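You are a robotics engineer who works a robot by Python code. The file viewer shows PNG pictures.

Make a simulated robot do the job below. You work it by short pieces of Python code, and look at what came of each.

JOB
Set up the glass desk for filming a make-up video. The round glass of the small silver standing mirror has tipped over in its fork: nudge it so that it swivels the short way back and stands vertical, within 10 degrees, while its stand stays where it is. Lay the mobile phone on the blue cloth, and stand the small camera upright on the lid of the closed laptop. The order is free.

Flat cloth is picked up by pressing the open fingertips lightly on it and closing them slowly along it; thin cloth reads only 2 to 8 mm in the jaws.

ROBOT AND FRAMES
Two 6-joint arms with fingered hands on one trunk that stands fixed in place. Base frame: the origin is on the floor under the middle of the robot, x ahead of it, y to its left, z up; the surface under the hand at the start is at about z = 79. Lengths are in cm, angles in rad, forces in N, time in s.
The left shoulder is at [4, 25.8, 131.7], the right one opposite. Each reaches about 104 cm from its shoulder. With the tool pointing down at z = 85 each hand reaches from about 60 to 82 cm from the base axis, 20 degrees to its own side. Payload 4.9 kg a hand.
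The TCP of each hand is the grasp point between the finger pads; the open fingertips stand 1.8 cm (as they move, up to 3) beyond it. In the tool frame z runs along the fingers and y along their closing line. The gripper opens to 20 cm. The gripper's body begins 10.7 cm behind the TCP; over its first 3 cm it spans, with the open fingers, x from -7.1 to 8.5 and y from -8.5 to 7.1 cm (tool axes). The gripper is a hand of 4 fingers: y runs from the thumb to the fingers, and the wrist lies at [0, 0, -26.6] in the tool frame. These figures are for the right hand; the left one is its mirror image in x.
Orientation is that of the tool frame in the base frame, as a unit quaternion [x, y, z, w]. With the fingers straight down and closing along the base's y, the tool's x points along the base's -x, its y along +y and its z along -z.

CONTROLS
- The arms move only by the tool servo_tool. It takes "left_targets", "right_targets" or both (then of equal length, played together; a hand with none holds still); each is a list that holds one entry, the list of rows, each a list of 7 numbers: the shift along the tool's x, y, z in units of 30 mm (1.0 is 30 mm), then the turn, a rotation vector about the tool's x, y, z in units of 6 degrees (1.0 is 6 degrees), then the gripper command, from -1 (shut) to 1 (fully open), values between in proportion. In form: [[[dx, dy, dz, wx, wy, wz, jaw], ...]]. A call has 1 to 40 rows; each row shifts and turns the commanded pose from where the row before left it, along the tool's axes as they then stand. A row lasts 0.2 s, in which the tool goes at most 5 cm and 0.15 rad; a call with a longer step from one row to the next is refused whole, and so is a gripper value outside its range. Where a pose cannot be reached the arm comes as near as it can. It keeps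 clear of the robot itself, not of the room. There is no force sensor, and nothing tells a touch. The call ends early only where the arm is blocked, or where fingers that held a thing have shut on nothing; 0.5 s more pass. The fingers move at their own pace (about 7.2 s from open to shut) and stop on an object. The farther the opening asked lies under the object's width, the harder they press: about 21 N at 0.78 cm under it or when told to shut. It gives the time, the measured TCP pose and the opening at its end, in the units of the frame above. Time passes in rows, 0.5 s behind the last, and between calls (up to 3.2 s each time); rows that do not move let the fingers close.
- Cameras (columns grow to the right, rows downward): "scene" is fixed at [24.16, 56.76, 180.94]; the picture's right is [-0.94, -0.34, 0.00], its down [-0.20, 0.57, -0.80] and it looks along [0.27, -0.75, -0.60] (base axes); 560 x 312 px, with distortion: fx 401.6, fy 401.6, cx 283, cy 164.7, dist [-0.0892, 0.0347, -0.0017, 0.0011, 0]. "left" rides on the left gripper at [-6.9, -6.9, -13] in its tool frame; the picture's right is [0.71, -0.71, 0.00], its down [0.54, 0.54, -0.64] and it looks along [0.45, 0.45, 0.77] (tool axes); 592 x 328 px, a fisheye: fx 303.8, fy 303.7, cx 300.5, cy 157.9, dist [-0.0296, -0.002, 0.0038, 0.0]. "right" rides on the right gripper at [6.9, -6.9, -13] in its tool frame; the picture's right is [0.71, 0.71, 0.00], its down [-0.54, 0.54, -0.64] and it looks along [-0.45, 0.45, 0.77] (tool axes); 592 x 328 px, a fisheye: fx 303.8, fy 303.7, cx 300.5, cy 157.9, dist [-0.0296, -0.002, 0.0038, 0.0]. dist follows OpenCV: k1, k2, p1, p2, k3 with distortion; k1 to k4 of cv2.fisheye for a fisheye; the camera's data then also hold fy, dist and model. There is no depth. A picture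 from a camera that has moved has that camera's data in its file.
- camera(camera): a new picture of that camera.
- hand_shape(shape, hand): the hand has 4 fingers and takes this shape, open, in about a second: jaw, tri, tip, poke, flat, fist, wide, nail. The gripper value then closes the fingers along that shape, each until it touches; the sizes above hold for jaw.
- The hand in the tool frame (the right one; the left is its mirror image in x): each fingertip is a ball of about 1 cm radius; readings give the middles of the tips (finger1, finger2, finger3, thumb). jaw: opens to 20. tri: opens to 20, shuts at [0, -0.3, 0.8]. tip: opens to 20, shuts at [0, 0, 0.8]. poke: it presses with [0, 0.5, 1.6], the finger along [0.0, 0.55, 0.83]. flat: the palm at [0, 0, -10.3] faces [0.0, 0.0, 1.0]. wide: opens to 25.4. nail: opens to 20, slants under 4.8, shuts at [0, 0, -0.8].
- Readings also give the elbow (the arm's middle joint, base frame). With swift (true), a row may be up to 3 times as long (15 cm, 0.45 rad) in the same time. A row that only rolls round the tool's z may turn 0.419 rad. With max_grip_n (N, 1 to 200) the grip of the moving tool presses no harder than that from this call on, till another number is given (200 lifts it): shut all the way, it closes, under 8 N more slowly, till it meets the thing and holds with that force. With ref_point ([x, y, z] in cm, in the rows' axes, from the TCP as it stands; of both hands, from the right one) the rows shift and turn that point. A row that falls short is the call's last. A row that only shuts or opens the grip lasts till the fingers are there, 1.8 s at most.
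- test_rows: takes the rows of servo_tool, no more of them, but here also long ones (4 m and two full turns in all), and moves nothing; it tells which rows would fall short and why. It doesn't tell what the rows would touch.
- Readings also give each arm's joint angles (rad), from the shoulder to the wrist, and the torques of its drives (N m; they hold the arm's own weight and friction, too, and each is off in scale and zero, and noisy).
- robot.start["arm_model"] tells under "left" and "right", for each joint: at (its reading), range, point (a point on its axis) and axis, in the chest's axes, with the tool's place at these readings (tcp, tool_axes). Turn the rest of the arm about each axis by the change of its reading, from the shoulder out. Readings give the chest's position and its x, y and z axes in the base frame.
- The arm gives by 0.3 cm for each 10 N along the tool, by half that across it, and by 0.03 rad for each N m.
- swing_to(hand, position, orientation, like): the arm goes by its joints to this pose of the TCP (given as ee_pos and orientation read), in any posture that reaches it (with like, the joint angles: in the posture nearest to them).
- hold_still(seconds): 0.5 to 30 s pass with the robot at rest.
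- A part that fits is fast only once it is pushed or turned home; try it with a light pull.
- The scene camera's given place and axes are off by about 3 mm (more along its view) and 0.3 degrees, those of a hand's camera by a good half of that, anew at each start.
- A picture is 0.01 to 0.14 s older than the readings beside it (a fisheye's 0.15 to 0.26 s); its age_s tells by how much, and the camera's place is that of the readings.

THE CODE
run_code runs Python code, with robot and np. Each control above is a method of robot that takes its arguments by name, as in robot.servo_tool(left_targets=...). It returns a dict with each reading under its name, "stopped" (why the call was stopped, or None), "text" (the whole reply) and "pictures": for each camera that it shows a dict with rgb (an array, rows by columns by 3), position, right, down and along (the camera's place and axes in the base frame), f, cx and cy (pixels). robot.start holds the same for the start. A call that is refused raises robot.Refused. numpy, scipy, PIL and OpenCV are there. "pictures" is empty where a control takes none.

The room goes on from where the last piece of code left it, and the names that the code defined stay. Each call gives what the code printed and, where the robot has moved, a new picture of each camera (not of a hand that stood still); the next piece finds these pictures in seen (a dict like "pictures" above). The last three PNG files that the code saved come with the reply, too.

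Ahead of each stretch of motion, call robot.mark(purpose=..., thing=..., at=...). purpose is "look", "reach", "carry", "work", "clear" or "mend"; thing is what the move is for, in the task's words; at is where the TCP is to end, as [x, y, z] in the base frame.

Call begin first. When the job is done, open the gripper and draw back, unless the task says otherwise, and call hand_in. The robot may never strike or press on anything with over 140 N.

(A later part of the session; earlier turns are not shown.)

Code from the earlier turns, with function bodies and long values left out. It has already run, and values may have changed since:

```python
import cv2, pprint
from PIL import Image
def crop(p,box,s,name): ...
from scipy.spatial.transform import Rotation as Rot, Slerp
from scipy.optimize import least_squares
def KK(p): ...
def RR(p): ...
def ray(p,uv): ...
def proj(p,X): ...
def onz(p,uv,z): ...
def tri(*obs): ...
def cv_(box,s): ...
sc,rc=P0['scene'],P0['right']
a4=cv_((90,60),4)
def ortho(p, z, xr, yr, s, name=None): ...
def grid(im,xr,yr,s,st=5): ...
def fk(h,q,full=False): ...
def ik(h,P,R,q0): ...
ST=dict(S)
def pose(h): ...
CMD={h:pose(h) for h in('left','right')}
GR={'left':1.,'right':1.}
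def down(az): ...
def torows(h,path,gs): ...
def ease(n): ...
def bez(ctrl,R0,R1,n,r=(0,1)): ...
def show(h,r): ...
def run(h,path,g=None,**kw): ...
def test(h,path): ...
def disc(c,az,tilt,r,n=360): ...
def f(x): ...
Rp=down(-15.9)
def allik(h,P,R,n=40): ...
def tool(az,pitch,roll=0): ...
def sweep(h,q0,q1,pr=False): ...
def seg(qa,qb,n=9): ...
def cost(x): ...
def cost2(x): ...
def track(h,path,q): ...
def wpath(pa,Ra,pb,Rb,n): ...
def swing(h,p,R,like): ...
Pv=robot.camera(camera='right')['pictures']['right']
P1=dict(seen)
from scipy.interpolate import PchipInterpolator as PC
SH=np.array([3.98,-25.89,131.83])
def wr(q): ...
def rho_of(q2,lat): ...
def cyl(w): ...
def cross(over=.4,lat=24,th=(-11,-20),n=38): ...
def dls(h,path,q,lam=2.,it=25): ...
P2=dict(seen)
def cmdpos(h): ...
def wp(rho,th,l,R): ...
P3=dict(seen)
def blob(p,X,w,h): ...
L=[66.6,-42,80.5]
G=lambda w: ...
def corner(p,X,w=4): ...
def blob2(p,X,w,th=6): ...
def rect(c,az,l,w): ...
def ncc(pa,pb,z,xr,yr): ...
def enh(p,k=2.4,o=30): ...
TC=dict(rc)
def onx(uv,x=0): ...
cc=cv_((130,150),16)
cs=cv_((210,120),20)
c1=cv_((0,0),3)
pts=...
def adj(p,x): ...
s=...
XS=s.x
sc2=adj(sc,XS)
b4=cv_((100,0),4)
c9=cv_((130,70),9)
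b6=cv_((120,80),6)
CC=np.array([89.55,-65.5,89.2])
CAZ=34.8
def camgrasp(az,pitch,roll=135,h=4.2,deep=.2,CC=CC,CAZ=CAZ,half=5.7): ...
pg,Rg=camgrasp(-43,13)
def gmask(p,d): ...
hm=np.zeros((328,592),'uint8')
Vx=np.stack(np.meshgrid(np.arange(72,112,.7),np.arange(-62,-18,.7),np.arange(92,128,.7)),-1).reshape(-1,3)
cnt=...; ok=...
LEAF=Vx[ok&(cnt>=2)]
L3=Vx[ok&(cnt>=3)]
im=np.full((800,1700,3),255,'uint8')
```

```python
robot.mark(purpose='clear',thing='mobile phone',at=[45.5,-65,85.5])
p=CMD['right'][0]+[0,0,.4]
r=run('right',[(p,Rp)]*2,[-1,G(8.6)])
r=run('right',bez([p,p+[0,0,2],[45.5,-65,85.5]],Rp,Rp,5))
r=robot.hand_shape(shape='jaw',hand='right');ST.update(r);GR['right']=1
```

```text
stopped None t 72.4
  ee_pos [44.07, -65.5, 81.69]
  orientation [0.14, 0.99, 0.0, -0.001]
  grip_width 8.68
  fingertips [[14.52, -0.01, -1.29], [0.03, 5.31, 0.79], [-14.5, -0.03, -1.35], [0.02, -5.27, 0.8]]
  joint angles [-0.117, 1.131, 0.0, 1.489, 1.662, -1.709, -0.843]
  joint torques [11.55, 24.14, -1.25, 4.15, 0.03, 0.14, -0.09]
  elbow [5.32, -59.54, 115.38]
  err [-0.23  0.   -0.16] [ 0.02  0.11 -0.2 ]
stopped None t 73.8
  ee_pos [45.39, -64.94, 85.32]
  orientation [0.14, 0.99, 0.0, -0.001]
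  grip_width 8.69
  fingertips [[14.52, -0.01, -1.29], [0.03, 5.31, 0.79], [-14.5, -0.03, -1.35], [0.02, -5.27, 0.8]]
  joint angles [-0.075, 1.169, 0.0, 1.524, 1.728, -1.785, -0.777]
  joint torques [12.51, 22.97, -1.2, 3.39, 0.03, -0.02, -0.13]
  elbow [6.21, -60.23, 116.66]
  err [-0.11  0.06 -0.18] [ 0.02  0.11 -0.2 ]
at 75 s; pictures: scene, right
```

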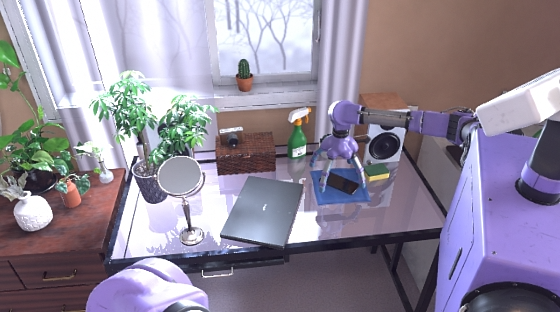

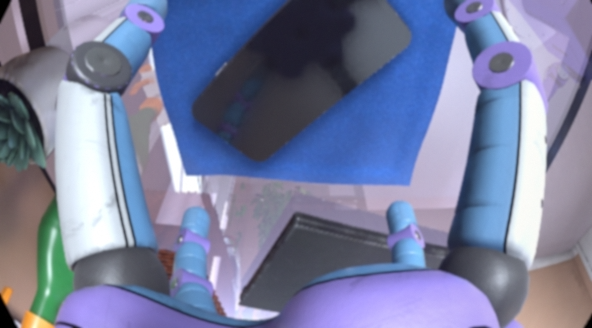

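```python
def handpts(w,h='right'):
    r=w/2+1;pip=(np.interp(r,[3,5.2,9.5,11],[6.8,8.37,9.37,9.3]),np.interp(r,[3,5.2,9.5,11],[-5.05,-5.7,-6.4,-6.3]));dip=(np.interp(r,[3,5.2,9.5,11],[4.5,6.3,9.56,10.6]),-2)
    ch=np.array([(5,-11.7),pip,dip,(r,.8)]);pl=np.concatenate([np.linspace(ch[i],ch[i+1],4) for i in range(3)]);rad=np.repeat([1.5,1.25,1.1],4)
    o=[np.c_[pl[:,0]*d[0],pl[:,0]*d[1],pl[:,1],rad] for d in((1,0),(0,1),(-1,0),(0,-1))]
    o.append([[5*d[0],5*d[1],-13.5,3] for d in((1,0),(0,1),(-1,0),(0,-1))]+[[0,0,-16,5.5],[0,0,-26.6,6],[7.3 if h=='right' else -7.3,-7.3,-13.8,2.2]]);return np.concatenate(o)
def dbox(X,c,az,half):
    d=np.abs((X-c)@Rot.from_euler('z',az,degrees=True).as_matrix())-half;return np.linalg.norm(np.maximum(d,0),axis=1)+np.minimum(d.max(1),0)
from scipy.spatial import cKDTree
LT=cKDTree(LEAF[LEAF[:,0]>79.5])
OB={'box':([84.9,-67.2,84.1],27,[12,7.7,5]),'lap':([66.1,-41.9,80.1],5.7,[11,16.2,1]),'spray':([66,-78.5,91],27,[5.5,4,13]),'succ':([53.4,-84,84],27,[4.5,4.5,6]),'cam':(CC+[0,0,3.2],CAZ,[4.8,1,3.2]),'mirror':([85.1,-21.9,95],28,[8,6.5,17.5]),'desk':([70,-60,70],27,[70,33,9.5])}
def clear(path,w,h='right'):
    H=handpts(w,h);X=np.concatenate([p+H[:,:3]@R.T for p,R in path]);rad=np.tile(H[:,3],len(path))
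    o={k:round(float((dbox(X,*v)-rad).min()),1) for k,v in OB.items()};o['leaf']=round(float((LT.query(X)[0]-rad).min()),1);return o
def keypath(keys,n):
    # keys: (s, x,y,z, az,pitch,roll)
    K=np.array(keys,float);f=PC(K[:,0],K[:,1:]);return [(v[:3],tool(*v[3:])) for v in f(np.clip(ease(n),0,1))]
pa=keypath([(0,*CMD['right'][0],-15.9,90,0),(.3,55,-59.5,89.5,-17,70,38),(.65,66,-57,97,-21,46,85),(1,76,-59,103.5,-27,26,130)],28)
print(clear(pa,18));print(dls('right',pa,ST['right_joint angles'])[::3]);print(np.abs(np.array(torows('right',pa,[1]*28))).max(0));t=test('right',pa)
def hcam(p,R,h='right'):
    q=dict(TC);q['position']=p+R@TC['position']
    for k in('right','down','along'): q[k]=R@TC[k]
    return q
key=[[85.7,-68.2,95.4],[93.4,-62.85,95.5],[85.7,-68.2,89.2],[93.4,-62.85,89.2],[87.1,-61.9,92.2]]
print(proj(hcam(*pa[-1]),key));pg,Rg=camgrasp(-45,12);print(pg,proj(hcam(pg+[0,0,4.2],Rg),key),proj(hcam(pg,Rg),key))
```

```text
{'box': 7.2, 'lap': 4.5, 'spray': 6.1, 'succ': 7.6, 'cam': 13.6, 'mirror': 15.1, 'desk': 4.0, 'leaf': 7.8}
[[ -0.07   1.17   0.     1.53   1.72  -1.78  -0.78   0.    45.61 -64.92  85.53]
 [ -0.08   1.17   0.     1.57   1.68  -1.72  -0.65   0.    47.23 -63.75  86.07]
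 [ -0.08   1.16   0.     1.65   1.56  -1.61  -0.36   0.    50.79 -61.45  87.48]
 [ -0.04   1.11   0.     1.73   1.39  -1.51   0.01   0.    55.3  -59.4   89.66]
 [  0.01   1.03   0.     1.77   1.19  -1.44   0.39   0.    59.85 -57.99  92.58]
 [  0.08   0.92   0.     1.79   0.97  -1.39   0.75   0.    64.34 -57.09  95.85]
 [  0.16   0.8    0.     1.77   0.76  -1.32   1.06   0.    68.61 -57.11  98.73]
 [  0.24   0.7    0.     1.71   0.55  -1.22   1.34   0.    72.61 -57.81 101.34]
 [  0.29   0.63   0.     1.65   0.41  -1.13   1.53   0.    75.17 -58.65 102.97]
 [  0.31   0.62   0.     1.62   0.36  -1.11   1.59   0.    76.   -59.   103.5 ]]
[0.27 0.63 0.19 0.5  0.49 1.16 1.  ]
every row is in reach
right fingertips at the last pose, as now bent (base frame): [[83.2, -53.3, 109.3], [76.6, -67.3, 110.5], [70.0, -65.4, 96.6], [76.5, -51.4, 95.4]]
[[280.97  81.32]
 [307.9   -2.54]
 [232.32  68.32]
 [256.71  -9.3 ]
 [246.79  21.11]]
[ 90.66 -66.61  98.89] [[178.79 205.43]
 [155.59  62.94]
 [114.3  188.36]
 [ 85.03  66.83]
 [ 80.17 171.13]] [[236.43 218.38]
 [225.76  63.02]
 [155.39 199.57]
 [128.03  63.96]
 [132.59 185.46]]
at 75 s; pictures: scene
```

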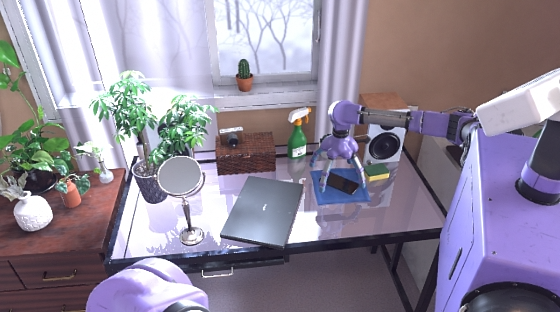

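```python
pa=keypath([(0,*CMD['right'][0],-15.9,90,0),(.28,55,-59.5,89.5,-17,70,38),(.6,66,-57.5,97,-20,46,85),(1,79,-61.5,103.3,-27,24,132)],28)
cl_=clear(pa,18);print(cl_,proj(hcam(*pa[-1]),key));t=test('right',pa)
if 'every row' in t['text'] and min(cl_.values())>2.5:
    robot.mark(purpose='reach',thing='small camera',at=[float(v) for v in pg])
    r=run('right',pa,G(16.6))
    Q1=robot.camera(camera='right')['pictures']['right'];crop(Q1,(170,0,370,160),8,'a.png')
```

```text
{'box': 6.7, 'lap': 4.5, 'spray': 4.7, 'succ': 7.6, 'cam': 10.2, 'mirror': 15.3, 'desk': 4.0, 'leaf': 8.2} [[259.54  89.94]
 [285.37  -6.5 ]
 [206.81  77.93]
 [229.5   -9.88]
 [216.08  24.84]]
every row is in reach
right fingertips at the last pose, as now bent (base frame): [[85.9, -56.0, 109.5], [79.1, -69.9, 110.2], [73.1, -67.8, 96.1], [79.9, -53.8, 95.3]]
stopped None t 80.8
  ee_pos [78.96, -61.61, 103.17]
  orientation [0.825, 0.151, 0.432, 0.331]
  grip_width 16.21
  fingertips [[9.3, 0.0, 0.73], [0.03, 9.28, 0.85], [-9.33, -0.08, 0.8], [-0.01, -9.29, 0.85]]
  joint angles [0.389, 0.593, 0.0, 1.48, 0.314, -0.983, 1.545]
  joint torques [21.76, 13.57, -1.22, 11.42, -0.64, 0.98, 0.01]
  elbow [18.91, -46.85, 104.19]
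  err [-0.04 -0.11 -0.13] [ 0.16 -0.03 -0.16]
at 81 s; pictures: scene, right, a.png
```

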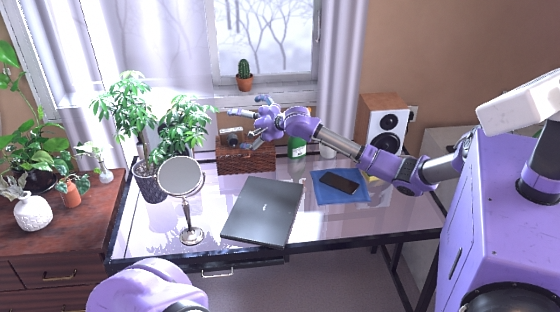

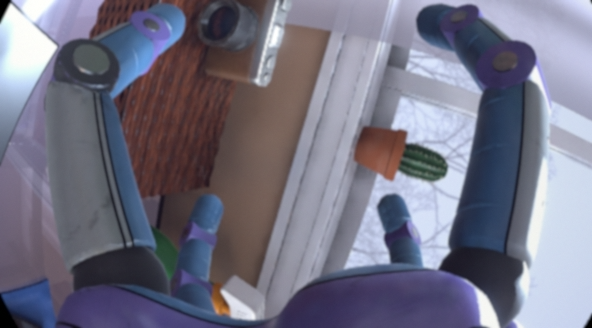

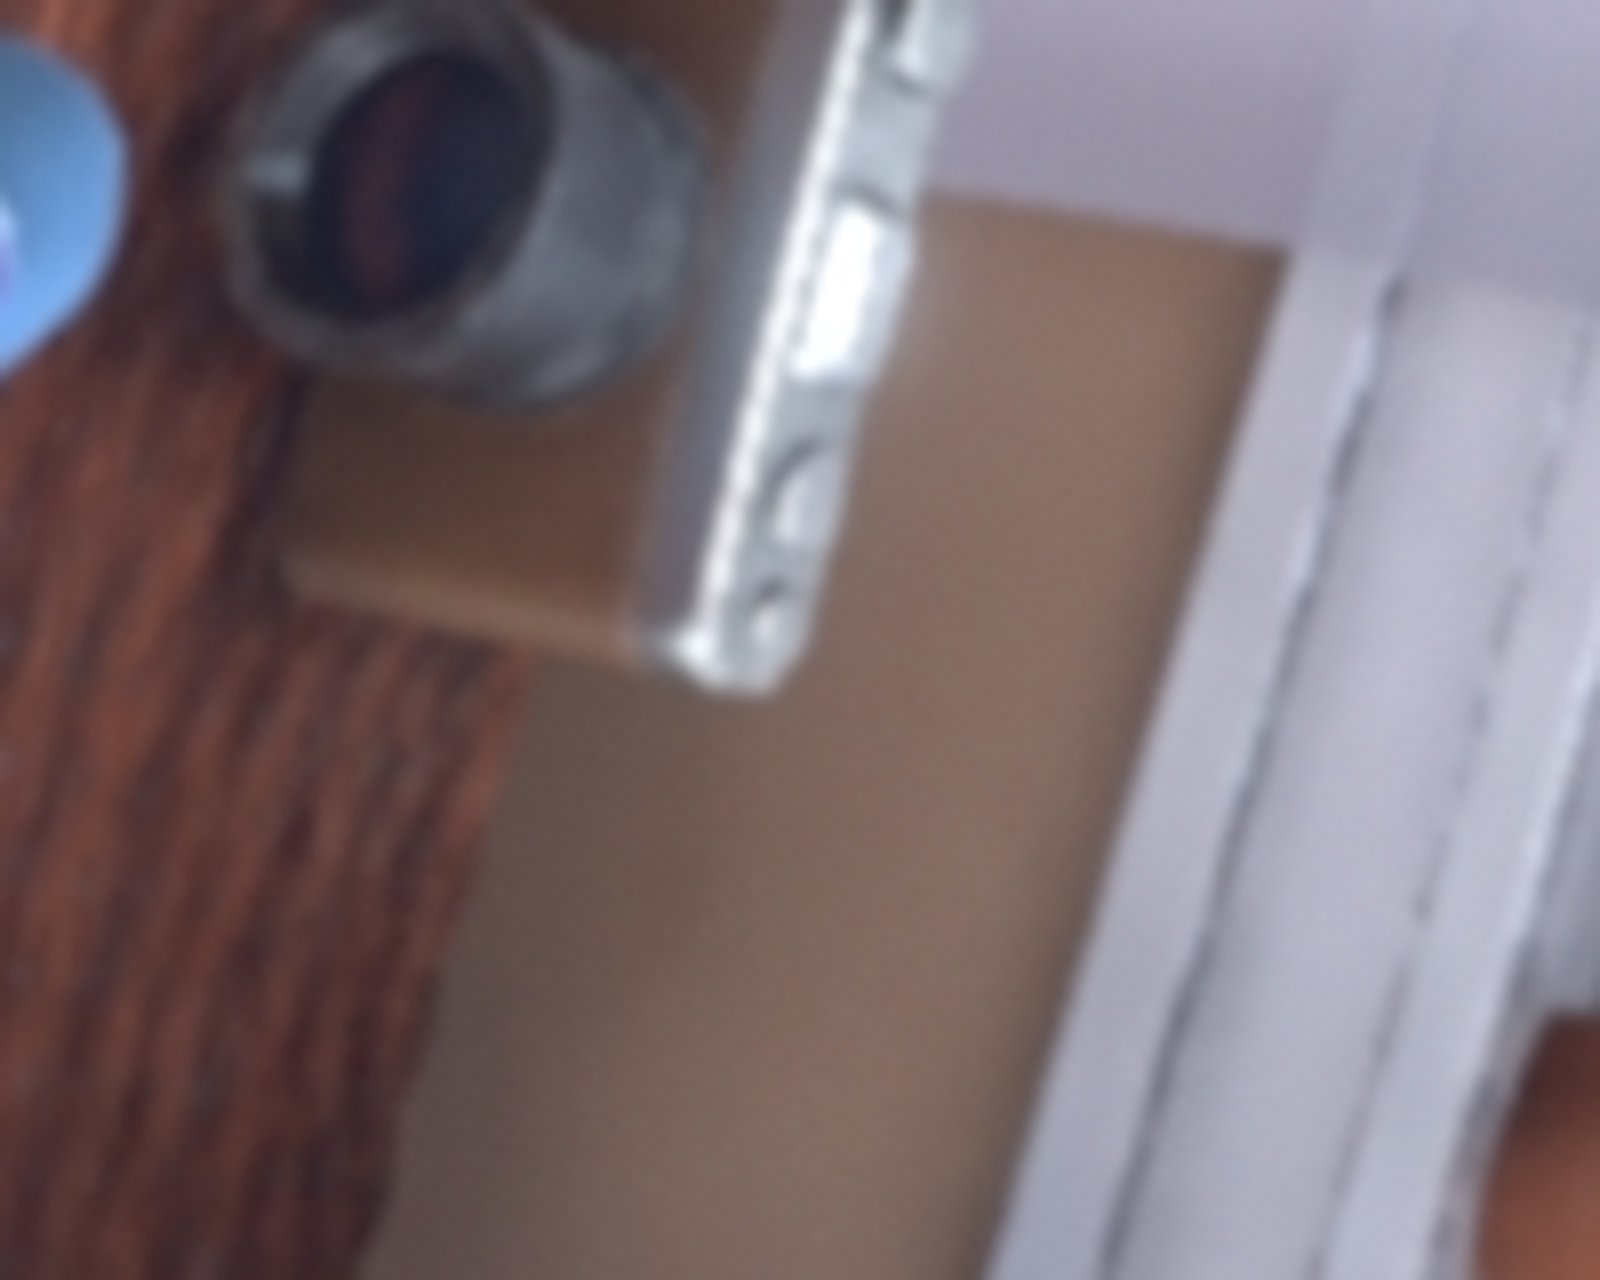

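```python
def cammodel(c,R,L=9.5,T=2.0,H=6.3,lr=2.0,lf=4.3,lz=3.0,la=0,rr=.6):
    t=np.linspace(0,np.pi/2,5);o=np.concatenate([np.c_[sx*(L/2-rr)+rr*np.cos(t+k*np.pi/2),sy*(T/2-rr)+rr*np.sin(t+k*np.pi/2)] for k,(sx,sy) in enumerate([(1,1),(-1,1),(-1,-1),(1,-1)])]);o=np.r_[o,o[:1]]
    u=np.linspace(0,2*np.pi,40);ls=[np.c_[o,np.full(len(o),z)] for z in(0,H)]+[np.c_[la+lr*np.cos(u),np.full(40,f),lz+lr*np.sin(u)] for f in(T/2,lf)]+[np.array([[*o[i],0],[*o[i],H]]) for i in(1,8,11,18)]
    return [c+l@R.T for l in ls]
RZ=lambda a:Rot.from_euler('z',a,degrees=True).as_matrix()
def overlay(p,lines,size=640,m=1.35,col=(0,255,0)):
    uv=np.concatenate([proj(p,l) for l in lines]);c=(uv.min(0)+uv.max(0))/2;s=size/(np.ptp(uv,axis=0).max()*m)
    M=np.array([[s,0,size/2-s*c[0]],[0,s,size/2-s*c[1]]]);im=cv2.warpAffine(np.asarray(p['rgb']).astype('uint8'),M,(size,size),flags=cv2.INTER_CUBIC)
    for l in lines: cv2.polylines(im,[((proj(p,l)*s+M[:,2])*16).round().astype('int32')],False,col,1,cv2.LINE_AA,4)
    return im
c8=cv_((170,0),8)
print(tri((Q1,c8(810,500)),(rc,cc(250,480))),tri((Q1,c8(772,610)),(sc2,cs(590,165))),tri((Q1,c8(392,180)),(rc,cc(625,400)),(sc2,cs(470,455))))
ls=cammodel(CC,RZ(CAZ));o=[overlay(p,ls) for p in(Q1,P1['right'],rc,sc2)]
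Image.fromarray(np.vstack([np.hstack(o[:2]),np.hstack(o[2:])])).save('a.png')
```

```text
(array([ 88.41, -67.59,  95.09]), [array([-1.65,  0.57]), array([-0.15,  0.63])]) (array([ 86.98, -67.8 ,  95.46]), [array([0.31, 0.28]), array([-0.06,  0.11])]) (array([ 87.15, -61.87,  92.21]), [array([-1.52,  0.99]), array([-0.1 ,  0.41]), array([-0.15, -0.01])])
at 81 s; pictures: a.png
```

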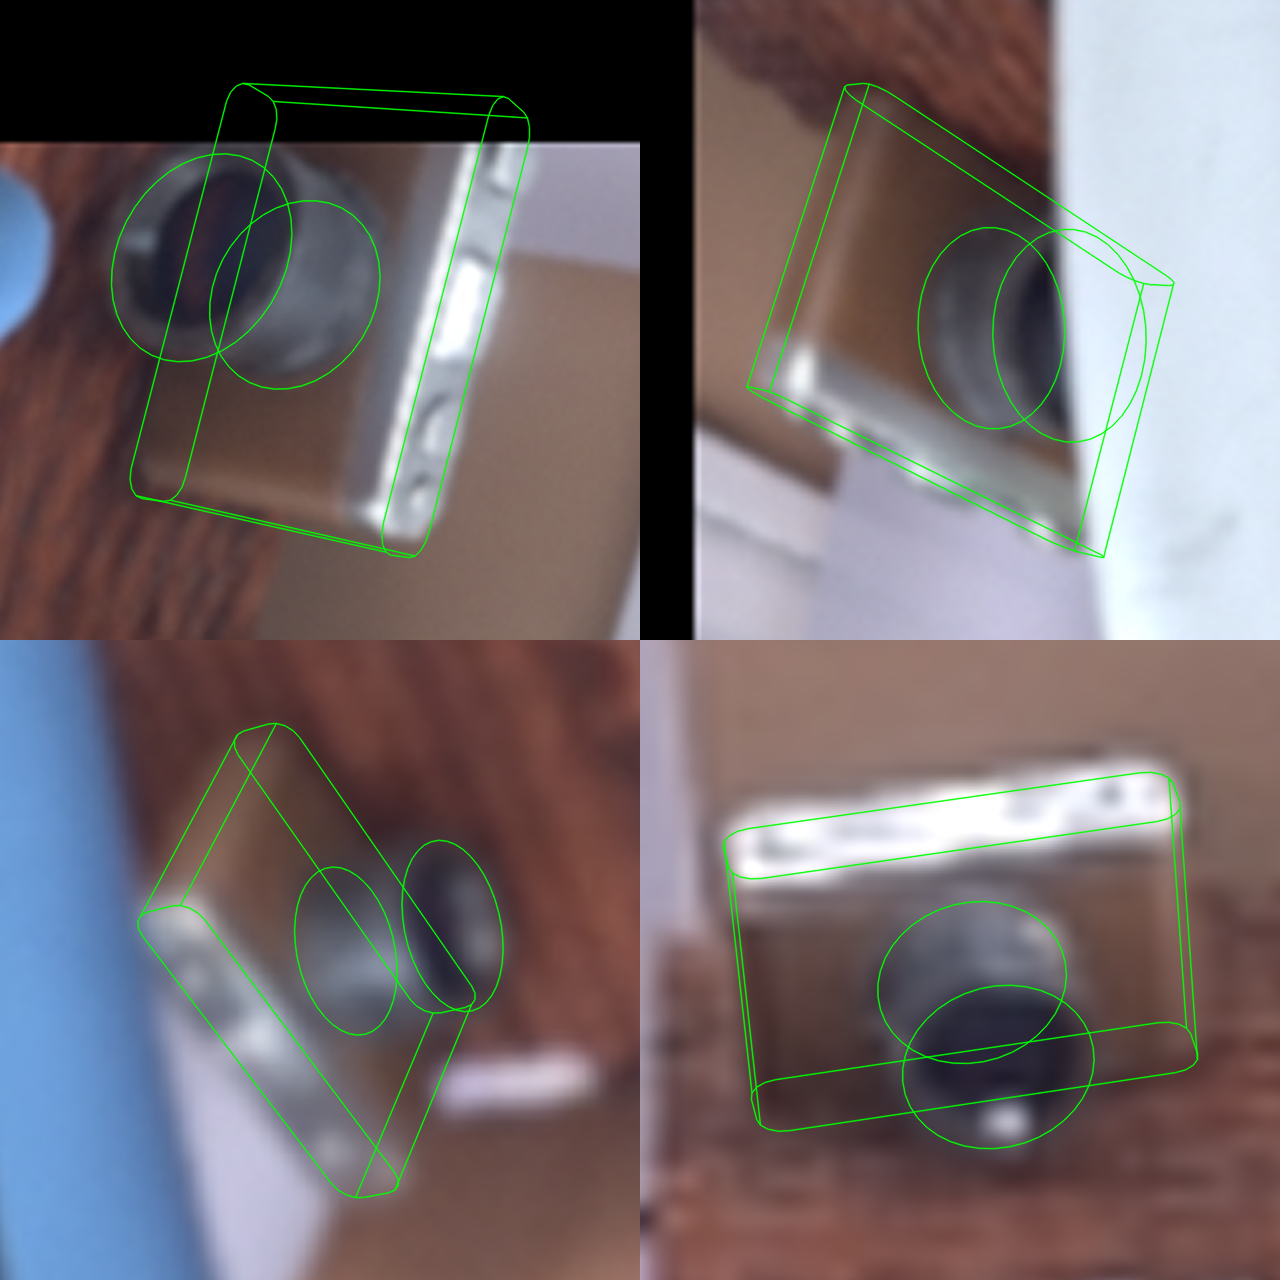

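```python
CC=np.array([89.65,-65.25,89.3]);OB['cam']=(CC+[0,0,3.2],CAZ,[4.75,1,3.3])
pg,Rg=camgrasp(-45,12,CC=CC,deep=.3);ph=pg+[0,0,3.2]
pa=keypath([(0,79,-61.5,103.3,-27,24,132),(.5,85.2,-64.3,103.2,-36,18,134),(1,*ph,-45,12,135)],14)
cl_=clear(pa,16.6);print(cl_,dls('right',pa,ST['right_joint angles'])[-3:]);t=test('right',pa+[(pg,Rg)])
if 'every row' in t['text'] and min(cl_.values())>.6:
    r=run('right',pa,G(16.6))
    Q2=robot.camera(camera='right')['pictures']['right'];crop(Q2,(60,0,330,280),5,'a.png')
    ls=cammodel(CC,RZ(CAZ));Image.fromarray(np.hstack([overlay(p,ls,800) for p in(Q1,Q2)])).save('b.png')
```

```text
{'box': 5.4, 'lap': 14.6, 'spray': 6.0, 'succ': 20.3, 'cam': 0.1, 'mirror': 12.8, 'desk': 15.0, 'leaf': 2.6} [[  0.88   0.32   0.     0.66  -0.79  -0.64   2.16   0.    90.24 -66.23 102.33]
 [  0.91   0.31   0.     0.59  -0.88  -0.63   2.24   0.    90.68 -66.38 102.21]
 [  0.93   0.31   0.     0.56  -0.91  -0.63   2.27   0.    90.83 -66.43 102.17]]
every row is in reach
right fingertips at the last pose, as now bent (base frame): [[96.9, -63.4, 105.1], [87.6, -72.8, 105.0], [85.6, -70.8, 92.2], [95.0, -61.5, 92.2]]
at 81 s; pictures: scene
```

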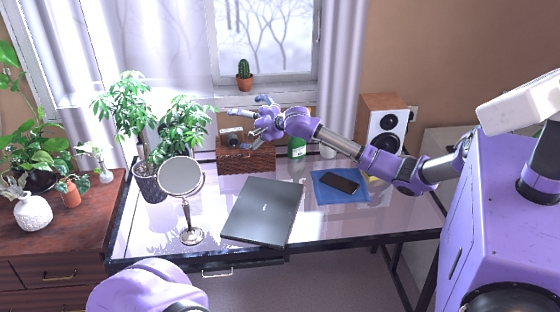

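```python
A_=RZ(CAZ)[:,0]
pg,Rg=camgrasp(-45,12,CC=CC,deep=.3,h=4.3);pg=pg-.1*A_;ph=pg+[0,0,4.2]
pa=keypath([(0,79,-61.5,103.3,-27,24,132),(.5,85.2,-64,104,-36,18,134),(1,*ph,-45,12,135)],14)
cl_=clear(pa,16.6);print(cl_,clear([(pg,Rg)],16.6));t=test('right',pa+[(pg,Rg)])
if 'every row' in t['text'] and min(cl_.values())>.6:
    r=run('right',pa,G(16.6))
    Q2=robot.camera(camera='right')['pictures']['right'];crop(Q2,(60,0,330,280),5,'a.png')
    ls=cammodel(CC,RZ(CAZ));Image.fromarray(np.hstack([overlay(p,ls,800) for p in(Q1,Q2)])).save('b.png')
```

```text
{'box': 6.5, 'lap': 14.6, 'spray': 6.1, 'succ': 20.3, 'cam': 0.6, 'mirror': 12.8, 'desk': 16.1, 'leaf': 2.1} {'box': 2.3, 'lap': 14.2, 'spray': 11.9, 'succ': 26.9, 'cam': 0.6, 'mirror': 12.8, 'desk': 11.9, 'leaf': 4.3}
every row is in reach
right fingertips at the last pose, as now bent (base frame): [[96.8, -63.5, 105.1], [87.6, -72.8, 105.1], [85.6, -70.8, 92.3], [94.9, -61.5, 92.3]]
at 81 s; pictures: scene
```

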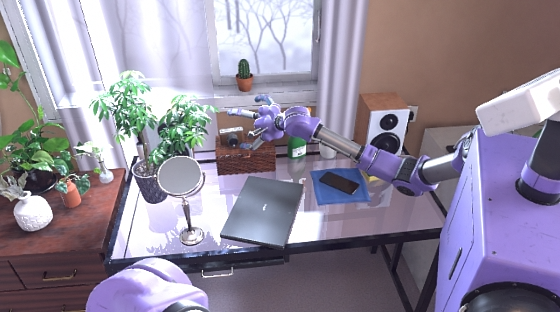

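```python
pa=keypath([(0,79,-61.5,103.3,-27,24,132),(.5,85.2,-64.2,104.3,-36,18,134),(.8,88.8,-65.6,104,-42,14,135),(1,*ph,-45,12,135)],14)
cl_=clear(pa,17.2);print(cl_)
assert min(cl_.values())>.5
r=run('right',pa,G(17.2))
Q2=robot.camera(camera='right')['pictures']['right'];crop(Q2,(60,0,330,280),5,'a.png')
ls=cammodel(CC,RZ(CAZ));Image.fromarray(np.hstack([overlay(p,ls,800) for p in(Q1,Q2)])).save('b.png')
```

```text
{'box': 6.3, 'lap': 14.4, 'spray': 5.9, 'succ': 20.3, 'cam': 0.8, 'mirror': 12.8, 'desk': 15.9, 'leaf': 2.0}
stopped None t 84.0
  ee_pos [90.55, -66.54, 103.05]
  orientation [0.779, -0.001, 0.444, 0.443]
  grip_width 17.08
  fingertips [[9.5, -0.01, 0.79], [-0.05, 9.54, 0.79], [-9.6, -0.04, 0.8], [-0.05, -9.59, 0.8]]
  joint angles [0.911, 0.316, 0.0, 0.621, -0.827, -0.653, 2.203]
  joint torques [30.45, 6.7, -0.76, 12.78, -0.71, 0.35, -0.08]
  elbow [34.31, -37.34, 112.5]
  err [-0.19 -0.06 -0.22] [ 0.32  0.13 -0.04]
at 84 s; pictures: scene, right, a.png, b.png
```

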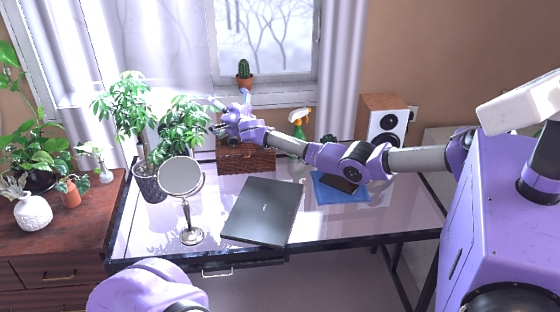

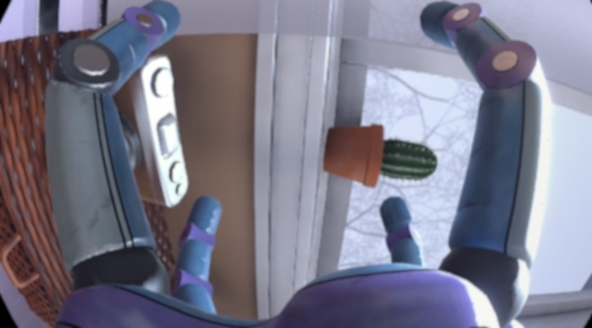

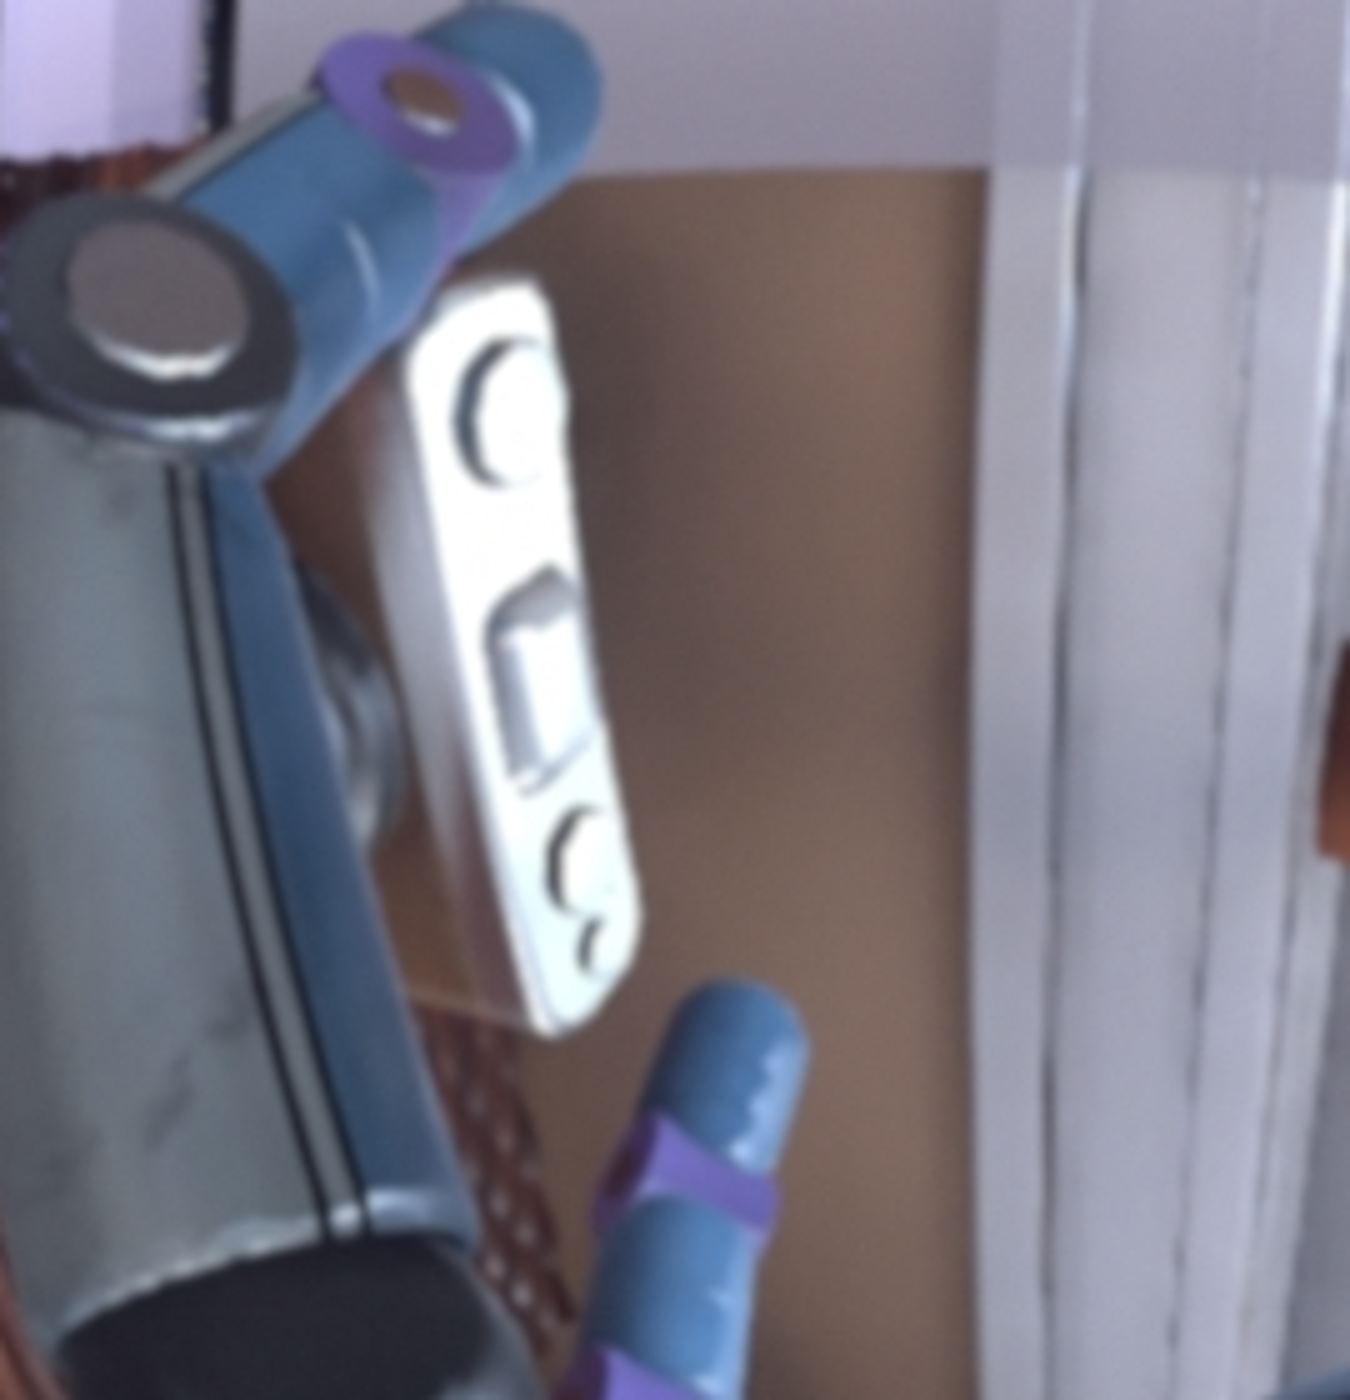

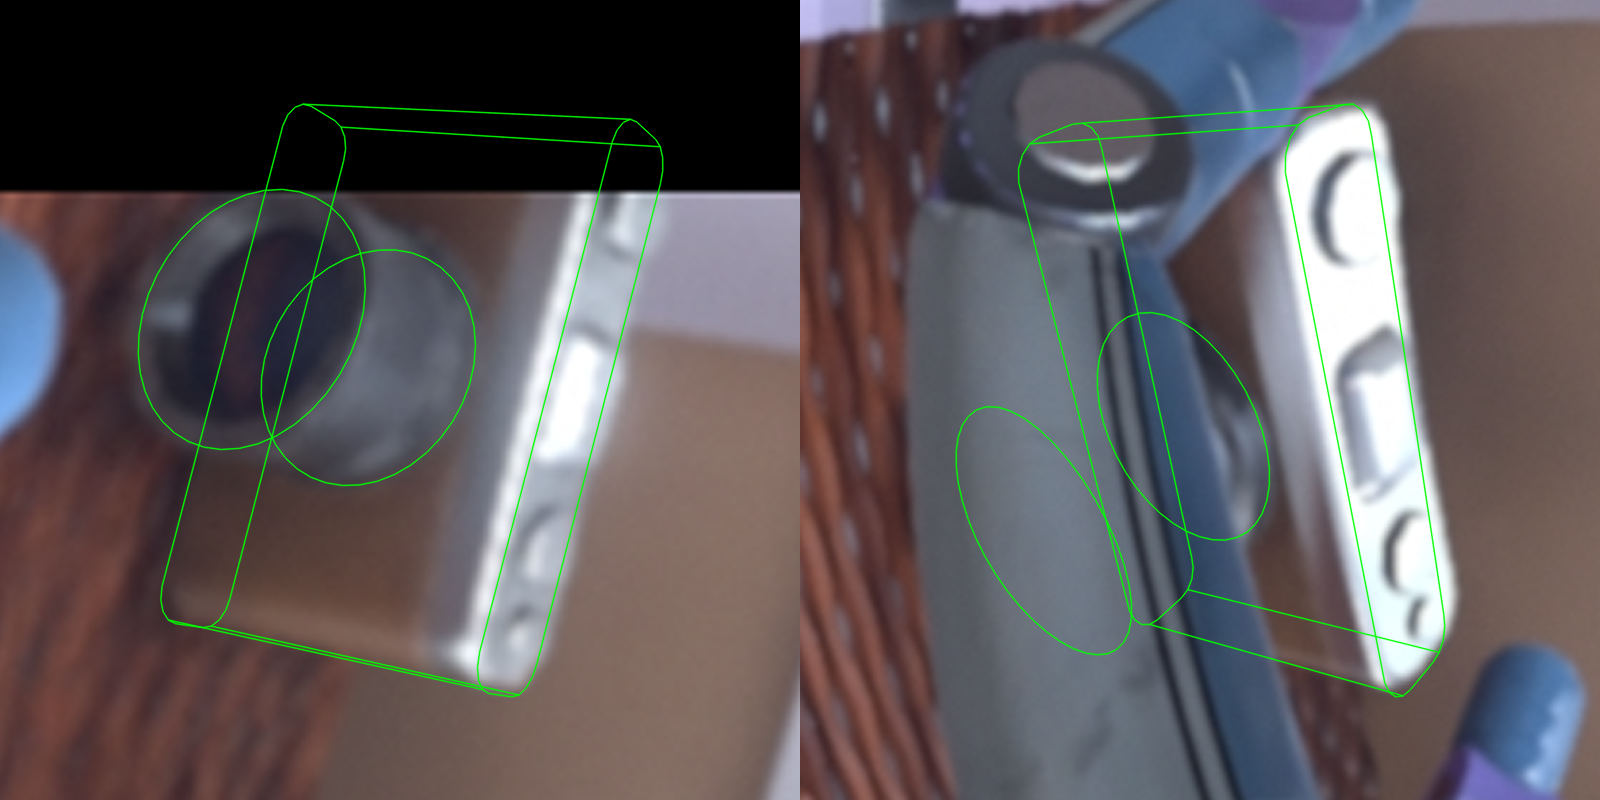

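```python
CC=np.array([89.72,-65.22,89.3])
pg,Rg=camgrasp(-45,12,CC=CC,deep=.1,h=4.3,half=5.6);pg=pg-.1*A_+[.15,.05,.2]
r=run('right',bez([CMD['right'][0],pg],Rg,Rg,7),G(17.2))
def incam(h='right'):
    p,R=pose(h);return (p+np.array(ST[h+'_fingertips'])@R.T-CC)@RZ(CAZ)
print(incam())
Q3=robot.camera(camera='right')['pictures']['right'];ls=cammodel(CC,RZ(CAZ),L=9.25,T=2.45,rr=.45,lr=1.9);Image.fromarray(overlay(Q3,ls,1100,1.7)).save('b.png')
```

```text
stopped None t 85.7
  ee_pos [90.68, -66.26, 98.96]
  orientation [0.779, 0.0, 0.444, 0.443]
  grip_width 17.08
  fingertips [[9.5, -0.01, 0.79], [-0.05, 9.54, 0.79], [-9.6, -0.04, 0.8], [-0.05, -9.59, 0.8]]
  joint angles [0.967, 0.298, 0.0, 0.422, -1.094, -0.585, 2.445]
  joint torques [31.24, 6.89, -1.03, 12.7, -0.7, 0.11, -0.04]
  elbow [35.16, -36.77, 114.24]
  err [-0.12 -0.02 -0.26] [0.27 0.18 0.05]
[[ 7.2  -2.38 16.05]
 [-6.09 -4.78 16.04]
 [-6.57 -1.94  2.82]
 [ 6.72  0.46  2.84]]
at 86 s; pictures: scene, right, b.png
```

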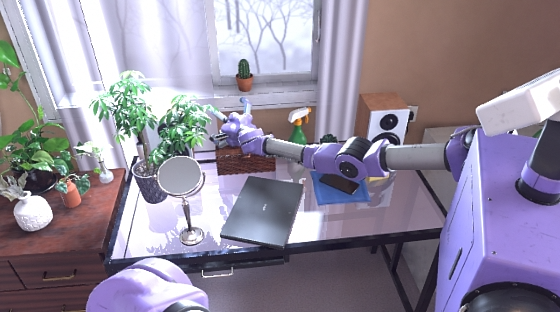

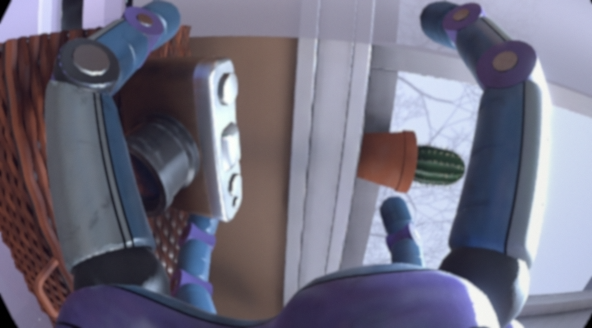

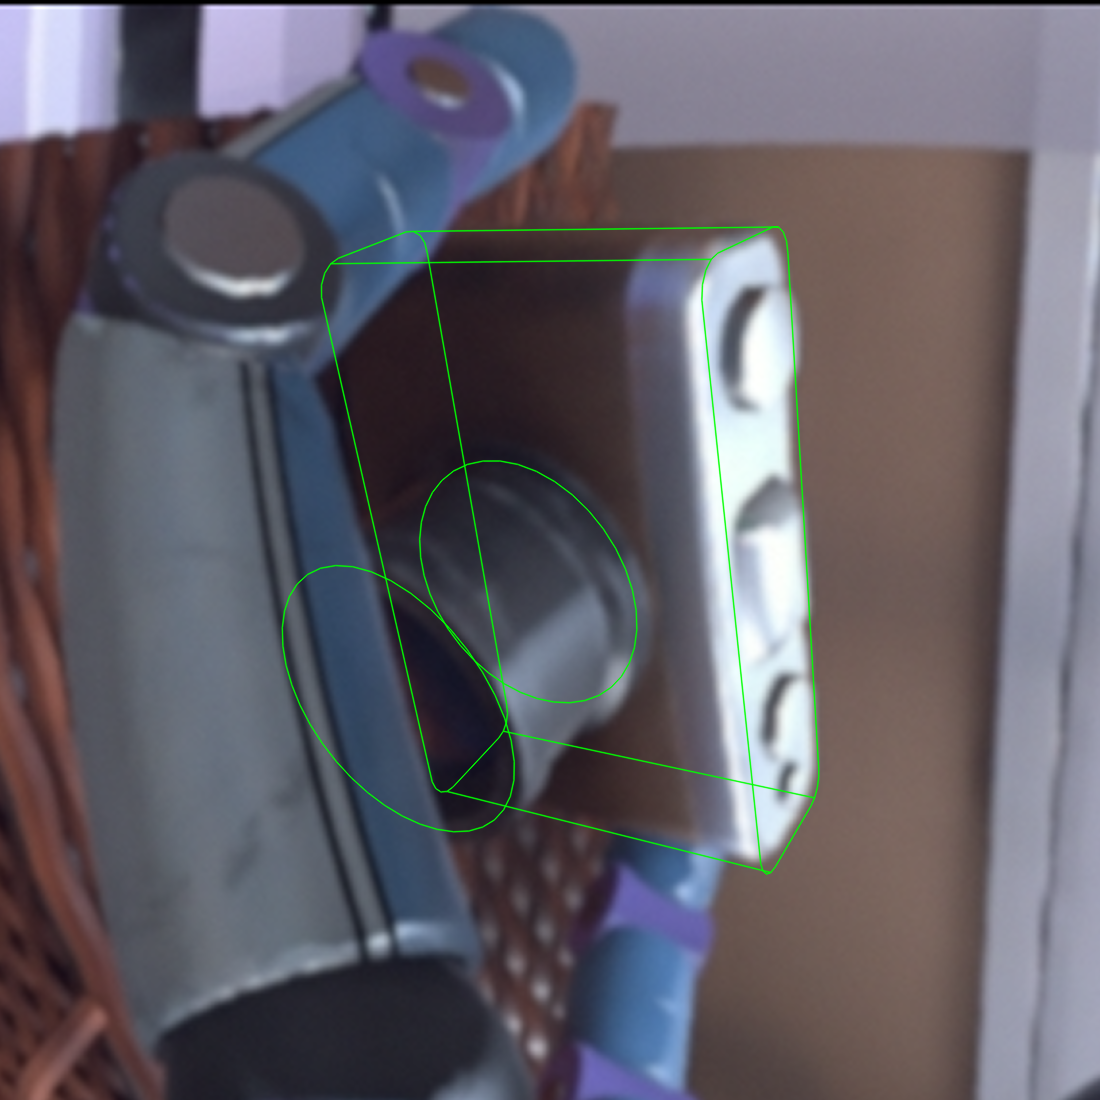

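```python
r=run('right',[CMD['right']]*3,G(10),max_grip_n=11);print(incam())
Q4=robot.camera(camera='right')['pictures']['right'];Image.fromarray(overlay(Q4,ls,1100,1.9)).save('b.png')
```

```text
stopped None t 87.9
  ee_pos [90.78, -66.35, 98.91]
  orientation [0.779, -0.001, 0.444, 0.443]
  grip_width 10.23
  fingertips [[4.35, -0.08, 0.46], [0.03, 4.36, 0.55], [-5.76, 0.61, 0.58], [0.04, -6.89, 0.82]]
  joint angles [0.967, 0.3, 0.0, 0.421, -1.098, -0.585, 2.45]
  joint torques [32.5, 7.12, -1.37, 14.57, -1.04, -0.09, -0.02]
  elbow [35.16, -36.77, 114.24]
  err [-0.02 -0.11 -0.31] [ 0.32  0.13 -0.04]
[[ 3.5  -2.06 12.47]
 [-2.58 -3.26 12.52]
 [-4.24 -2.12  5.92]
 [ 5.02 -0.44  4.71]]
at 88 s; pictures: scene, right, b.png
```

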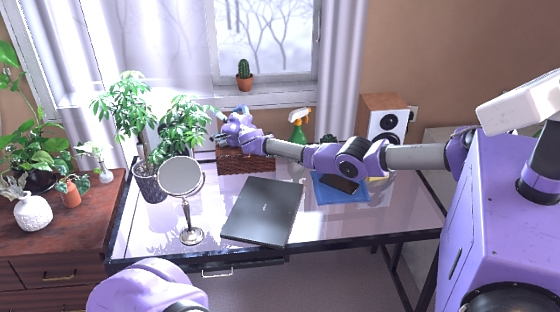

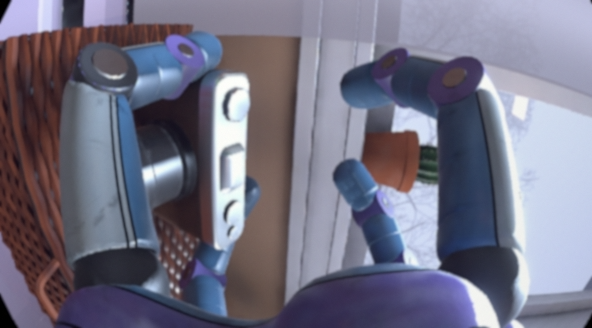

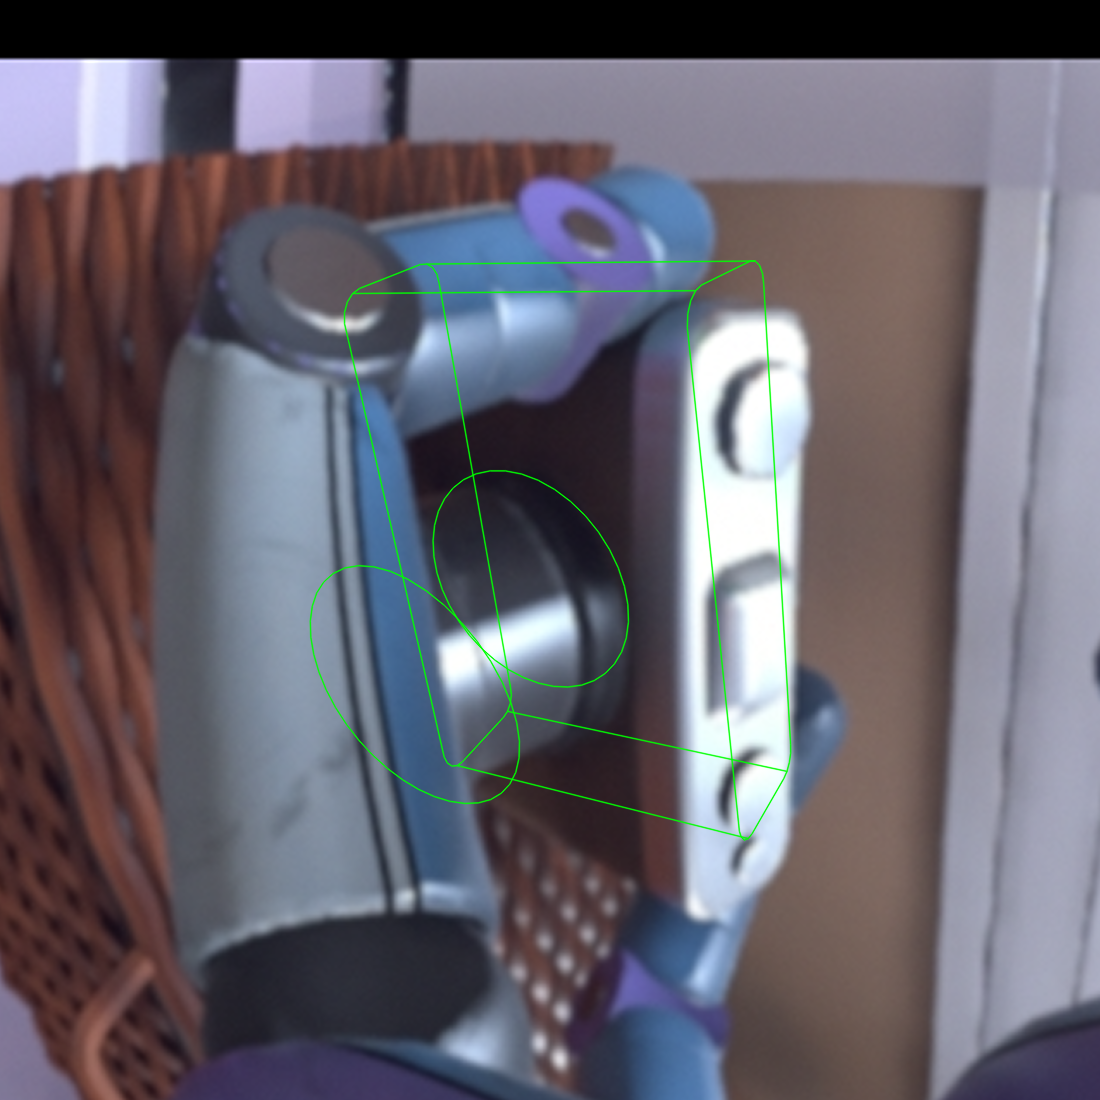

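```python
Q5=robot.camera(camera='right')['pictures']['right']
def gam(p,g=.6): q=dict(p);q['rgb']=(255*(np.asarray(p['rgb'])/255.)**g).astype('uint8');return q
crop(Q3,(110,20,280,280),5,'a.png');crop(Q5,(110,20,280,280),5,'b.png')
Image.fromarray(np.hstack([np.array(Image.open('a.png')),np.array(Image.open('b.png'))])).save('a.png')
Sg=adj(robot.camera(camera='scene')['pictures']['scene'],XS);crop(Sg,(200,95,290,180),12,'b.png')
```

```text
at 88 s; pictures: a.png, b.png
```

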